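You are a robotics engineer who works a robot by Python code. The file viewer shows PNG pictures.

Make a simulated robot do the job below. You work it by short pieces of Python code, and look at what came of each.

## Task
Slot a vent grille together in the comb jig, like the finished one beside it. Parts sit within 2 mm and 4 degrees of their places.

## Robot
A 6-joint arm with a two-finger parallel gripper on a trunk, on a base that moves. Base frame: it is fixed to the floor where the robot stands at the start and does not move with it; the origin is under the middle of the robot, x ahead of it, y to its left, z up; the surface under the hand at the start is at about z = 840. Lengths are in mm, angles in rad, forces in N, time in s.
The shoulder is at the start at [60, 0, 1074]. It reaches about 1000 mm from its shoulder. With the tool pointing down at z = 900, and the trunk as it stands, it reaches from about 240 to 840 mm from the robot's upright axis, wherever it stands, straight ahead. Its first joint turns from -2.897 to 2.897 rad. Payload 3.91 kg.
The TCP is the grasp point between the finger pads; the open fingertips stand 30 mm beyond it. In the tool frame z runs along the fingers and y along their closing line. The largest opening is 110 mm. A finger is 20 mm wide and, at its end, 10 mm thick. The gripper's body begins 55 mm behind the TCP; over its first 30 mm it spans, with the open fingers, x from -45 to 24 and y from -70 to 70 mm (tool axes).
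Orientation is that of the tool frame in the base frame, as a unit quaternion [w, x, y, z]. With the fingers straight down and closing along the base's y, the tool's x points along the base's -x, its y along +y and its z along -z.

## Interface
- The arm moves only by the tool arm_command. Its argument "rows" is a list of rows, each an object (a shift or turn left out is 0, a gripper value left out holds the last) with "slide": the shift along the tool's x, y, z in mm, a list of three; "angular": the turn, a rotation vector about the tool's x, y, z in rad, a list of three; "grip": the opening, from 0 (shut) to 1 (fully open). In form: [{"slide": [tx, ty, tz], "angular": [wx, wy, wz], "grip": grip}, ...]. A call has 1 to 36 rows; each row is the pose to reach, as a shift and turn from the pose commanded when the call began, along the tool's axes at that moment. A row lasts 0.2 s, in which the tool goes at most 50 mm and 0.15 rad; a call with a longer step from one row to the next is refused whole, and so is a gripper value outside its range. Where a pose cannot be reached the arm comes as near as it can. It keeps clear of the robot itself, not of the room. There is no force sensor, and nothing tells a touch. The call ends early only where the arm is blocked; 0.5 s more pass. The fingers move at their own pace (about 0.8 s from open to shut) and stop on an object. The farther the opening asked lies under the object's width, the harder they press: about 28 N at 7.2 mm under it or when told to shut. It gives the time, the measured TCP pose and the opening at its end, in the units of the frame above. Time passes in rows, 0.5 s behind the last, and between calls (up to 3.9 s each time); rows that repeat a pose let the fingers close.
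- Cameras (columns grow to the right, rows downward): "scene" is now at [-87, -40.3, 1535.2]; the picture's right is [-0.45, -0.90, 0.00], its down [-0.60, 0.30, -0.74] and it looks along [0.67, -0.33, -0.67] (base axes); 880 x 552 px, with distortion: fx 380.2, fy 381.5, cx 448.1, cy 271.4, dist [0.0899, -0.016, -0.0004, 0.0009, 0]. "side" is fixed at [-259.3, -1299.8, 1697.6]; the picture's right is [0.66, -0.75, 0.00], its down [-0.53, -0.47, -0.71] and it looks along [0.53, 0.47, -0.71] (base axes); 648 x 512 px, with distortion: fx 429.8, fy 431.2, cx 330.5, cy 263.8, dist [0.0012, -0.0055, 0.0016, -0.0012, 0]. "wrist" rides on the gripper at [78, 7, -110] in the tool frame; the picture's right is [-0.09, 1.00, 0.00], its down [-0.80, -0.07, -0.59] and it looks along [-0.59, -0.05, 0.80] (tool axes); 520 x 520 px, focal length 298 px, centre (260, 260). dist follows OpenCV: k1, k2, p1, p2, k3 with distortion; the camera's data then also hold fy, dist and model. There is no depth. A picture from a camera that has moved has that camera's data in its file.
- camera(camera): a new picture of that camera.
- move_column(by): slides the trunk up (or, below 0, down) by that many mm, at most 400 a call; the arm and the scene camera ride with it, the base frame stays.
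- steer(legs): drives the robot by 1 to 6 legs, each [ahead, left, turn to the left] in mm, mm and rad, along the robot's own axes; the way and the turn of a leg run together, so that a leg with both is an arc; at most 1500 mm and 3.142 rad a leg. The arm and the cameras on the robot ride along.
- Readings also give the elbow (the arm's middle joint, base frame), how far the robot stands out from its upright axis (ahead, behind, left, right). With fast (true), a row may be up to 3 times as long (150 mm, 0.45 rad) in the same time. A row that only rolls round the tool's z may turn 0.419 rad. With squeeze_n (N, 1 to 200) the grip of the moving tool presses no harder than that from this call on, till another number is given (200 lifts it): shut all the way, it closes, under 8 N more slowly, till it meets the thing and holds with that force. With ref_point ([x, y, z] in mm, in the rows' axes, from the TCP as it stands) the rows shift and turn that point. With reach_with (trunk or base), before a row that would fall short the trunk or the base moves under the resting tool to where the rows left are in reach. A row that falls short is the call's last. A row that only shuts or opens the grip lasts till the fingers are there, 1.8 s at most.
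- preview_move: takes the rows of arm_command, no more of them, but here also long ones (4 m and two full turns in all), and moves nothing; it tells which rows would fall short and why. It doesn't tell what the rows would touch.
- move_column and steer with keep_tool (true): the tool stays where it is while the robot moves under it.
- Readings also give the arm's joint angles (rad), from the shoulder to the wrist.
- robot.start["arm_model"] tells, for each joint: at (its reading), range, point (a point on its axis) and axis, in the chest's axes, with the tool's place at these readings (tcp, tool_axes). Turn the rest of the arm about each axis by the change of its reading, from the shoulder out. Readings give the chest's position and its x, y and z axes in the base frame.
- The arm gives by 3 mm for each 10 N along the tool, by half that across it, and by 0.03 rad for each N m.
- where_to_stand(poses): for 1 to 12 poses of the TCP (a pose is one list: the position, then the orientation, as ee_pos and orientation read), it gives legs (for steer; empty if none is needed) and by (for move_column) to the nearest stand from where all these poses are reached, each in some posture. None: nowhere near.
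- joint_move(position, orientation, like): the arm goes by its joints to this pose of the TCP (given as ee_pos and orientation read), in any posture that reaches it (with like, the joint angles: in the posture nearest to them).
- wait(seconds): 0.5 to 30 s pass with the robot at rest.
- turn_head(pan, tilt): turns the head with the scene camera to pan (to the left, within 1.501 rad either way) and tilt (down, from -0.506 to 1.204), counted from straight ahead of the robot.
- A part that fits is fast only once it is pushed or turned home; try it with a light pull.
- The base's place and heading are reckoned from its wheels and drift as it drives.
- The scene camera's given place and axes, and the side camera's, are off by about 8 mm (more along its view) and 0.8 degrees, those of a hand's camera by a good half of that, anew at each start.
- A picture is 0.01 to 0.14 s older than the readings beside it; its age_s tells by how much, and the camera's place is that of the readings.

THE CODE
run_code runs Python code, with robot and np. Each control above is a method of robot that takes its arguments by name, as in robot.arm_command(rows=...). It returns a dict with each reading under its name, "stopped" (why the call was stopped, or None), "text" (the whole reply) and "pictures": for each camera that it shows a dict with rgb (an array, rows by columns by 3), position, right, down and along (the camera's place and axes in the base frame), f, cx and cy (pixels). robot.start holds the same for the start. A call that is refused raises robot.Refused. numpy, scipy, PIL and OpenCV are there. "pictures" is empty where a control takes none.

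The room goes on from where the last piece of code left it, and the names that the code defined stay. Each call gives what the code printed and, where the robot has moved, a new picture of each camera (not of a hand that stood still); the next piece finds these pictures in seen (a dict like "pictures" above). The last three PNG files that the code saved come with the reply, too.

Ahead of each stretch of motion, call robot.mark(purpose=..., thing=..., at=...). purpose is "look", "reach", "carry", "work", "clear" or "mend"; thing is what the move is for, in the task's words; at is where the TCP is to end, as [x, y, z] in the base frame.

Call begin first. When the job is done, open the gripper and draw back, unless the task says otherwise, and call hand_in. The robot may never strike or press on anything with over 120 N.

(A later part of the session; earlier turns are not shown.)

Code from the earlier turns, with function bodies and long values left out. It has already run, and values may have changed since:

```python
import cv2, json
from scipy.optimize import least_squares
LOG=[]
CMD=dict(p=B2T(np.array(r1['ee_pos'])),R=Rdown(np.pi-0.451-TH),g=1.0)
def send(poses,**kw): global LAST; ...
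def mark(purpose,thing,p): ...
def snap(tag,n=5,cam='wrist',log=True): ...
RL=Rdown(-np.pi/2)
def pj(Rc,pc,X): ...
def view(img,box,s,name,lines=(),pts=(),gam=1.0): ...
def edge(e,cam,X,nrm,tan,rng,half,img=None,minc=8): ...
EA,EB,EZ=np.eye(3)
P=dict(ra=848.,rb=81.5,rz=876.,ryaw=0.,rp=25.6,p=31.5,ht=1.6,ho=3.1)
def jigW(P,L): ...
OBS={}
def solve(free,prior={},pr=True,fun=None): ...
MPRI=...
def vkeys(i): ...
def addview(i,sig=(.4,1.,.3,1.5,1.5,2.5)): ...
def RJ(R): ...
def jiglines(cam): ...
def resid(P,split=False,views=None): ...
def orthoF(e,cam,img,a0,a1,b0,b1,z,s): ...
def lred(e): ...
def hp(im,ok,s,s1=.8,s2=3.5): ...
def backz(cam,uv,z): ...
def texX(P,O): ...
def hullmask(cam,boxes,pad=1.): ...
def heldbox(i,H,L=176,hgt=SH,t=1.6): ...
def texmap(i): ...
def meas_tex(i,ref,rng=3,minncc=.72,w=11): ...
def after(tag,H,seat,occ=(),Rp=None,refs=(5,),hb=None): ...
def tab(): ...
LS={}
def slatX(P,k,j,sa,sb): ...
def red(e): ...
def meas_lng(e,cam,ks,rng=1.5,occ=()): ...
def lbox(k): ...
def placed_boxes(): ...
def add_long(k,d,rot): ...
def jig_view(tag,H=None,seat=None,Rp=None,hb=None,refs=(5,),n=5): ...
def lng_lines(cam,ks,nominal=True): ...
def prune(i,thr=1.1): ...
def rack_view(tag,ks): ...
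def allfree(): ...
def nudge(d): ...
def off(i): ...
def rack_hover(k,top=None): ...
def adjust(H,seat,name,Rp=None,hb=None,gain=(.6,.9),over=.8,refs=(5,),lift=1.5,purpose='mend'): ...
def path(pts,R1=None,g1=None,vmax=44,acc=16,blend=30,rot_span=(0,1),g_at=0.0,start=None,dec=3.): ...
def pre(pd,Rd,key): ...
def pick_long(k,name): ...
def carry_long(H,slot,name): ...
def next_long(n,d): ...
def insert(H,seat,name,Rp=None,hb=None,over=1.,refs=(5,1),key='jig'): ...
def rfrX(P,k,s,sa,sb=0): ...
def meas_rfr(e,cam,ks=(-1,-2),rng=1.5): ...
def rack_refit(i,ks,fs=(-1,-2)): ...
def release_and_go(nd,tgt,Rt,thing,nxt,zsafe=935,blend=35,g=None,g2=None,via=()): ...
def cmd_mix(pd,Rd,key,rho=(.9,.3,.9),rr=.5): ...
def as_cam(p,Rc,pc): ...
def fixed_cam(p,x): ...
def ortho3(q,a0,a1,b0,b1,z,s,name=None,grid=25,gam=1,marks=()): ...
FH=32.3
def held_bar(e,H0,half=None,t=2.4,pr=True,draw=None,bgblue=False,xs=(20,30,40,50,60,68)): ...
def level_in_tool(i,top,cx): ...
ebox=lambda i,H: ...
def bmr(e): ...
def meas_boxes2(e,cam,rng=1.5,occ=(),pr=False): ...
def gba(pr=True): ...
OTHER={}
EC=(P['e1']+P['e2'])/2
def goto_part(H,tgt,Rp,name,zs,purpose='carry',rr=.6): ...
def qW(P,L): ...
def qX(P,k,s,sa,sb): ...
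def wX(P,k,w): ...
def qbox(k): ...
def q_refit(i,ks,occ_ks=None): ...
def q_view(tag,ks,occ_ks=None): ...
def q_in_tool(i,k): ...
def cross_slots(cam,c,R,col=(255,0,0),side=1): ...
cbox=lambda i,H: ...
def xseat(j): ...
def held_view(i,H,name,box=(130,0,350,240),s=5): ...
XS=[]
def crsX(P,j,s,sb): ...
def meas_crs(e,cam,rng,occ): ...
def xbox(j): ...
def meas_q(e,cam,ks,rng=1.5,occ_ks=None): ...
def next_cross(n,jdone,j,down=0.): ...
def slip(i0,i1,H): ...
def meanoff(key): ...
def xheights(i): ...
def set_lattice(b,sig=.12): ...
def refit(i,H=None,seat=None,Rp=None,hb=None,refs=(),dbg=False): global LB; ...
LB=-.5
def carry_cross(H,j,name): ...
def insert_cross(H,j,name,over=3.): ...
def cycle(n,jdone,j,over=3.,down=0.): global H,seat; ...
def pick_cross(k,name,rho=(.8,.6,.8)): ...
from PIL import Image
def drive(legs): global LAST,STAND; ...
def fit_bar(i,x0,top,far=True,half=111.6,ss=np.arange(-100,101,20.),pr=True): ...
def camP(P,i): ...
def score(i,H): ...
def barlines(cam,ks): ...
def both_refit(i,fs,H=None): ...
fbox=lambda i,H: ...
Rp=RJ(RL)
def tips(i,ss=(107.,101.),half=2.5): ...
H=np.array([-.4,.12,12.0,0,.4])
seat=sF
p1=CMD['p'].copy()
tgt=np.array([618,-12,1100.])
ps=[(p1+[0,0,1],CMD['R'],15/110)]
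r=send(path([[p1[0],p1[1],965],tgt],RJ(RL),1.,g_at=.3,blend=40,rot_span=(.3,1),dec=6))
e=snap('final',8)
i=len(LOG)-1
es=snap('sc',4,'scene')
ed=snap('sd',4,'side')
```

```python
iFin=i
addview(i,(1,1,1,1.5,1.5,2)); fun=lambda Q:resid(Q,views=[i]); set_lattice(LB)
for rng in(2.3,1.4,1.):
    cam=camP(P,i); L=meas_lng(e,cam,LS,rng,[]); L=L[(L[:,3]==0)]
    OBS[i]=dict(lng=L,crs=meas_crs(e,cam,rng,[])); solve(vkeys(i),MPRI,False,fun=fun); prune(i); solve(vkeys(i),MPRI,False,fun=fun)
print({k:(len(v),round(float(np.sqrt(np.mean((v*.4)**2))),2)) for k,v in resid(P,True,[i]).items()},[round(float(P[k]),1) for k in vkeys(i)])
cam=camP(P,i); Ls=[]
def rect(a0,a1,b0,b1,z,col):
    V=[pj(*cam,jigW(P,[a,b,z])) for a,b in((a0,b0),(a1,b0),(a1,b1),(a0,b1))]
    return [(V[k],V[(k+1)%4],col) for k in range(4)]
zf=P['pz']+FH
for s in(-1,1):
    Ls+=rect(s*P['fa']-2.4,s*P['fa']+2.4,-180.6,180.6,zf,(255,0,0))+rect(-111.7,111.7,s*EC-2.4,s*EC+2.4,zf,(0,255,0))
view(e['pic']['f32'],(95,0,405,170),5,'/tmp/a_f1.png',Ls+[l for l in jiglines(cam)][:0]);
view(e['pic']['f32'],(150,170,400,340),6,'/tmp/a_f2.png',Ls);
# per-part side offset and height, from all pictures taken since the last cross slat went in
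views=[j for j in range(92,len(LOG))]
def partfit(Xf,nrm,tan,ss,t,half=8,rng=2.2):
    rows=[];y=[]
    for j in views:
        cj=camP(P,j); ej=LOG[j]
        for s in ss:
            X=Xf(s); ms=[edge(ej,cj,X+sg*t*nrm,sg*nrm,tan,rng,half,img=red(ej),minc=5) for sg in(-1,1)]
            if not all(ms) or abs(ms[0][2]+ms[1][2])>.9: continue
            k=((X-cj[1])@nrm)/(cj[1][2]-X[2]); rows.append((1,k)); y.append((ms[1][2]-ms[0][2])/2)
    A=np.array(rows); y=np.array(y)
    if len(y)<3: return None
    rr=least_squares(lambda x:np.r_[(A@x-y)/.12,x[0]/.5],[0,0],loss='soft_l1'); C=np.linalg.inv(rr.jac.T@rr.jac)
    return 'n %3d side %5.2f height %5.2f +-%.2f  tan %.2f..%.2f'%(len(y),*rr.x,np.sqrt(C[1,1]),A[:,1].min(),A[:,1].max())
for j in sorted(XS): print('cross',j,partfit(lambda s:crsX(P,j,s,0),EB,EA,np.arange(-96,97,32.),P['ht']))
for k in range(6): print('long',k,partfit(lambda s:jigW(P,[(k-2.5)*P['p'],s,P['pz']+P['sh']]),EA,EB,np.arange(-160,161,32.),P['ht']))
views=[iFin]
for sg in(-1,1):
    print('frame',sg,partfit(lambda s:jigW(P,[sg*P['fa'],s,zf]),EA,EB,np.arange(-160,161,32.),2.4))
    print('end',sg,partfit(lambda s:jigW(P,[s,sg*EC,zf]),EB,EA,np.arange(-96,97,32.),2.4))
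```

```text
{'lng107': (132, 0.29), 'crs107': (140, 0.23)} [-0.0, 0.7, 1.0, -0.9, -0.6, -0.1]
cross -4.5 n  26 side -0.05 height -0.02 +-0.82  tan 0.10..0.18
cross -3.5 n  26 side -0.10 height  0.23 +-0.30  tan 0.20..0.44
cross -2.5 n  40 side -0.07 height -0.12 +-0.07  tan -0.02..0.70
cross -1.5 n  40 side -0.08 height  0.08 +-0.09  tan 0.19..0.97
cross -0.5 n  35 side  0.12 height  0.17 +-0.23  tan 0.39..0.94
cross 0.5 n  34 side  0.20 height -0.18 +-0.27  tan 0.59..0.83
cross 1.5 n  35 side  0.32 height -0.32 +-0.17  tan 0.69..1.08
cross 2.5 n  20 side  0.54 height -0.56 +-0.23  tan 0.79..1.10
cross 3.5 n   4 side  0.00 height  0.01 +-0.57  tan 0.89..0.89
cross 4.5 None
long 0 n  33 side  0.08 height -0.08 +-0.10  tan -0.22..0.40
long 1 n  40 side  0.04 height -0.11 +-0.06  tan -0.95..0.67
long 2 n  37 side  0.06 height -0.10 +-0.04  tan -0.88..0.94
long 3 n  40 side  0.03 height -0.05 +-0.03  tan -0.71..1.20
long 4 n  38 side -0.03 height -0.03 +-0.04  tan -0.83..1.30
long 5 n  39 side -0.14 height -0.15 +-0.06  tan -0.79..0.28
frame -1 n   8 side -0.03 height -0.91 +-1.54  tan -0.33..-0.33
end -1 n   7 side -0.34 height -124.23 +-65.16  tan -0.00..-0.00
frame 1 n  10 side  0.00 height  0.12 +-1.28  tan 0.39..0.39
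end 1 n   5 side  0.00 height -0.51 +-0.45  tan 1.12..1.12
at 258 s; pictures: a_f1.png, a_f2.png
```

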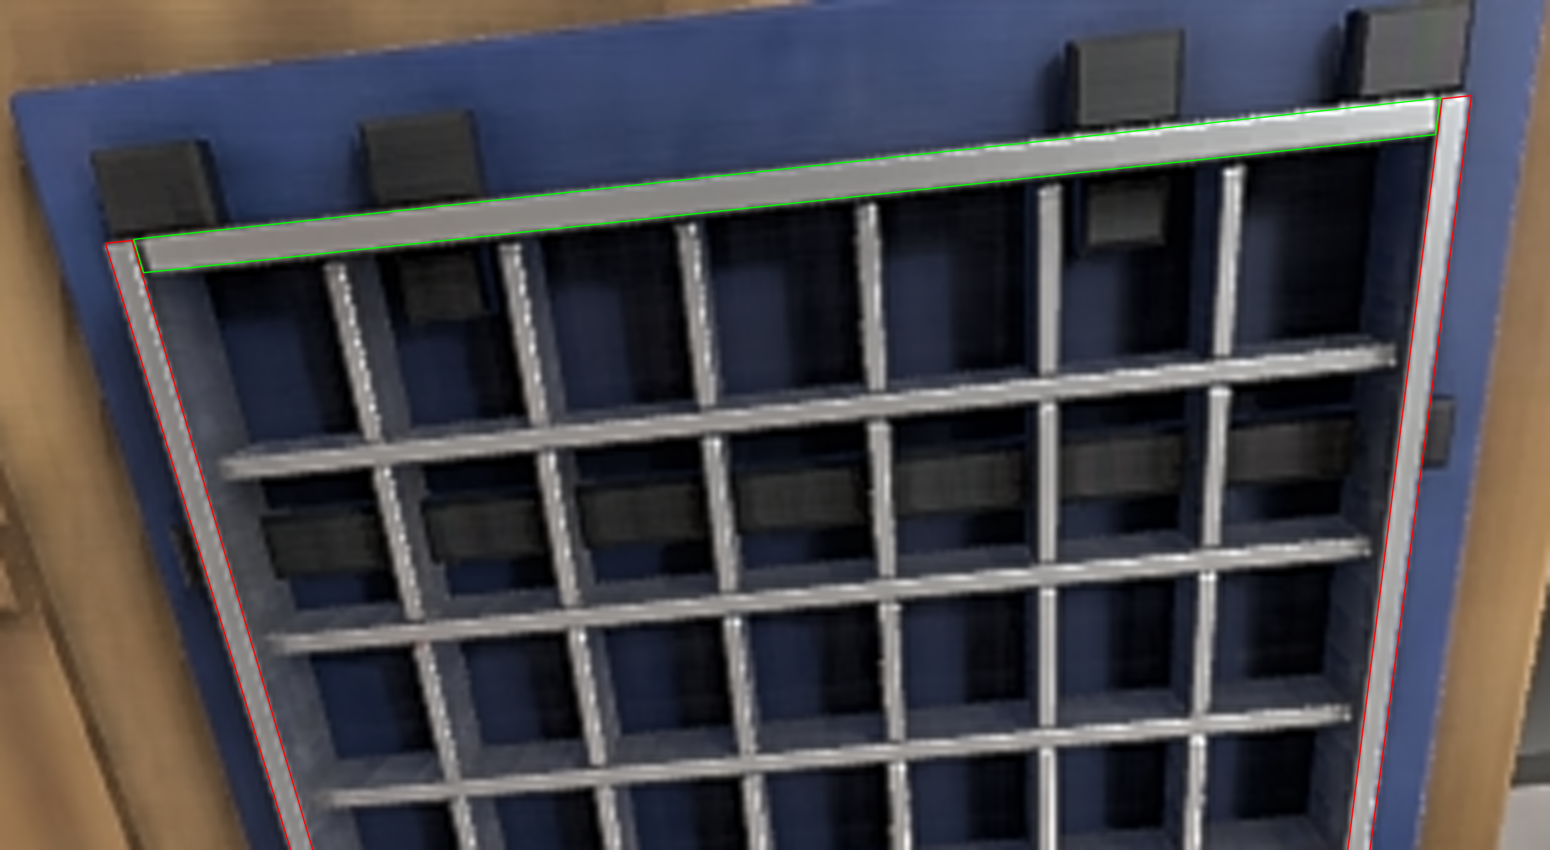

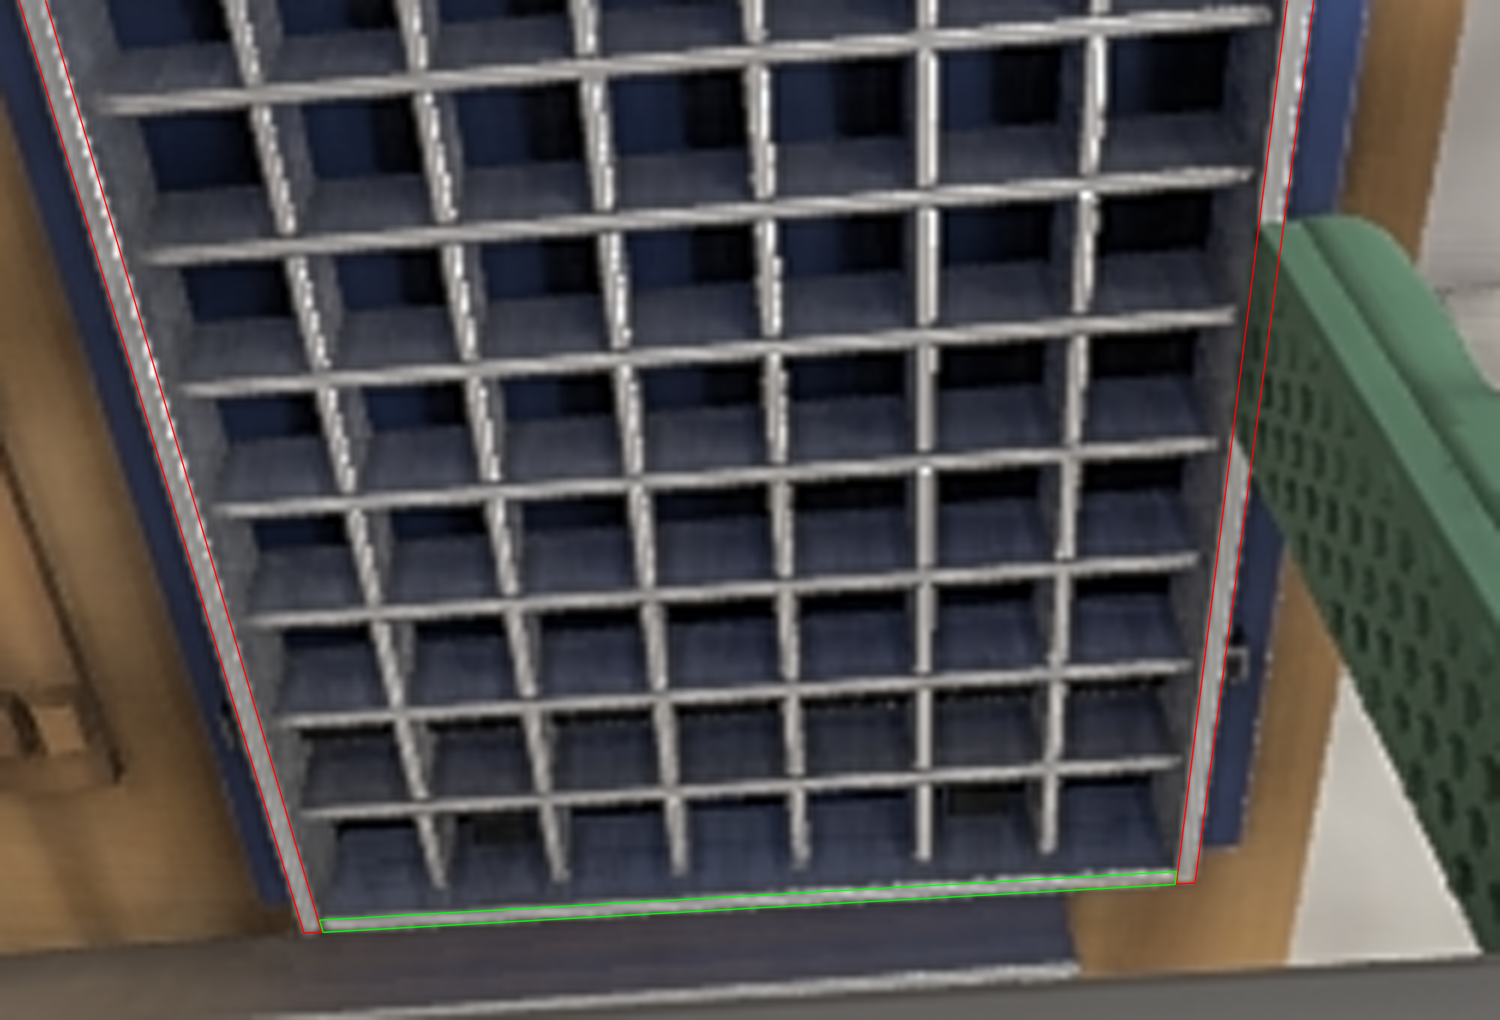

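```python
a=robot.start['pictures']['side']['rgb'].astype(np.float32); b=ed['pic']['f32']
g=(b.mean((0,1))/a.mean((0,1))); d=np.abs(cv2.GaussianBlur(a*g,(0,0),1)-cv2.GaussianBlur(b,(0,0),1)).max(2)
im=np.hstack([a,np.dstack([np.clip(d*6,0,255)]*3)]).astype(np.uint8)
Image.fromarray(im).resize((1944,768),Image.LANCZOS).save('/tmp/a_diff.png')
o=OBS[iFin]['crs']; rs=resid(P,True,[iFin])['crs%d'%iFin]*.4
print({float(j):round(float(np.abs(rs[o[:,0]==j]).max()),2) for j in sorted(XS)})
```

```text
{-4.5: 0.27, -3.5: 0.37, -2.5: 0.4, -1.5: 0.31, -0.5: 0.47, 0.5: 0.38, 1.5: 0.35, 2.5: 0.3, 3.5: 0.34, 4.5: 0.44}
at 258 s; pictures: a_diff.png
```

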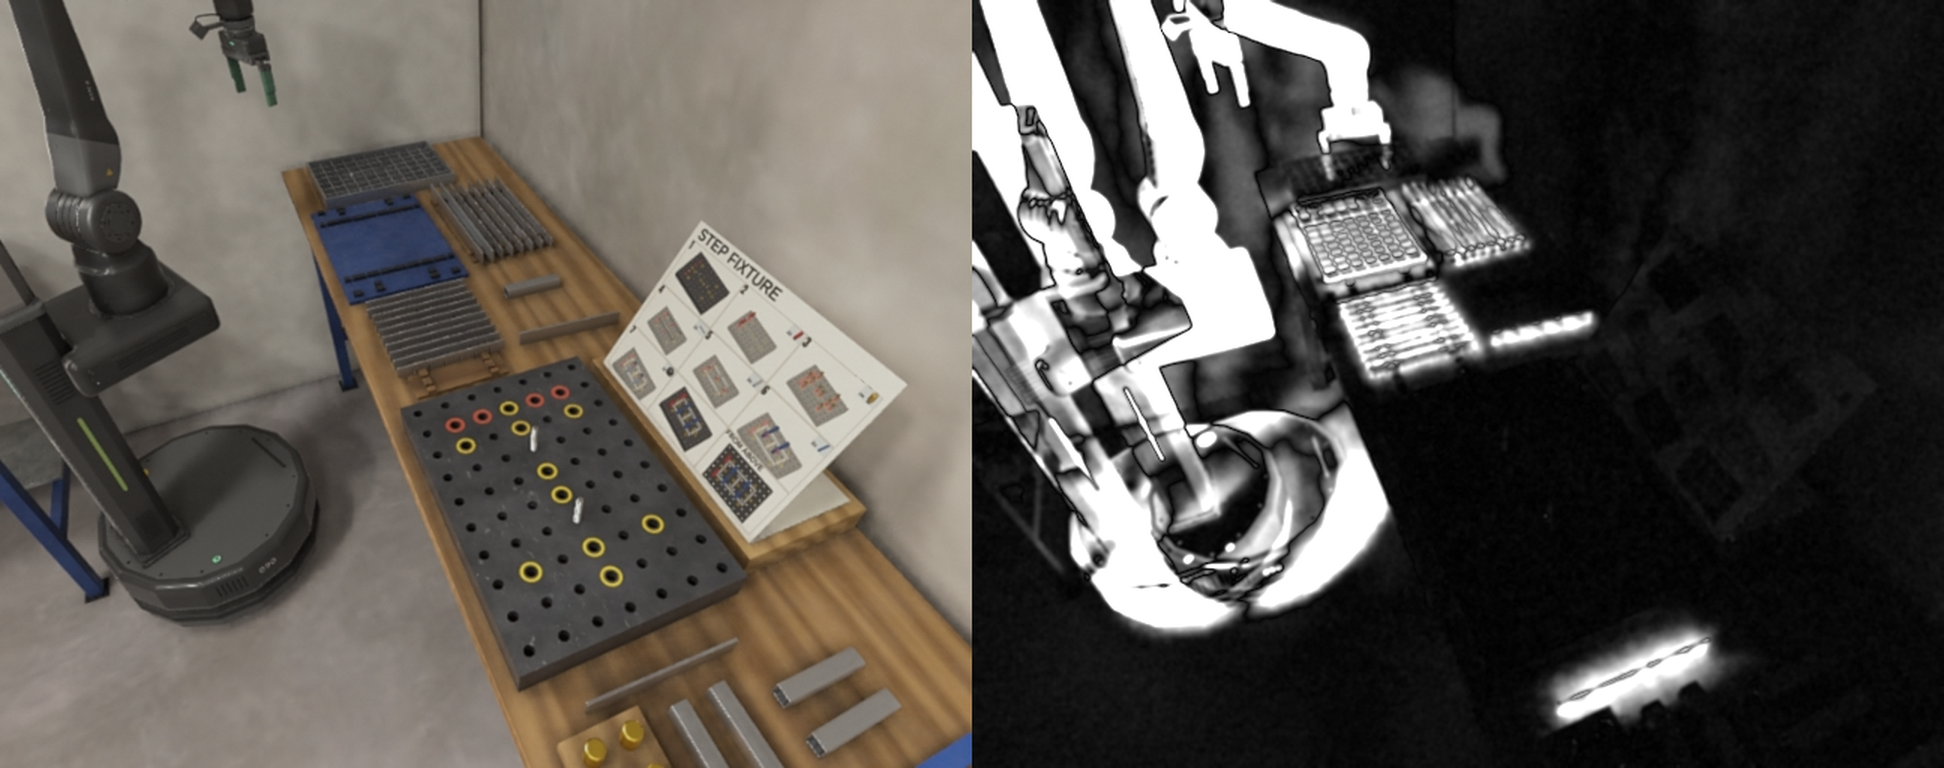

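Request:
hand_in()

```text
Handed in.
```

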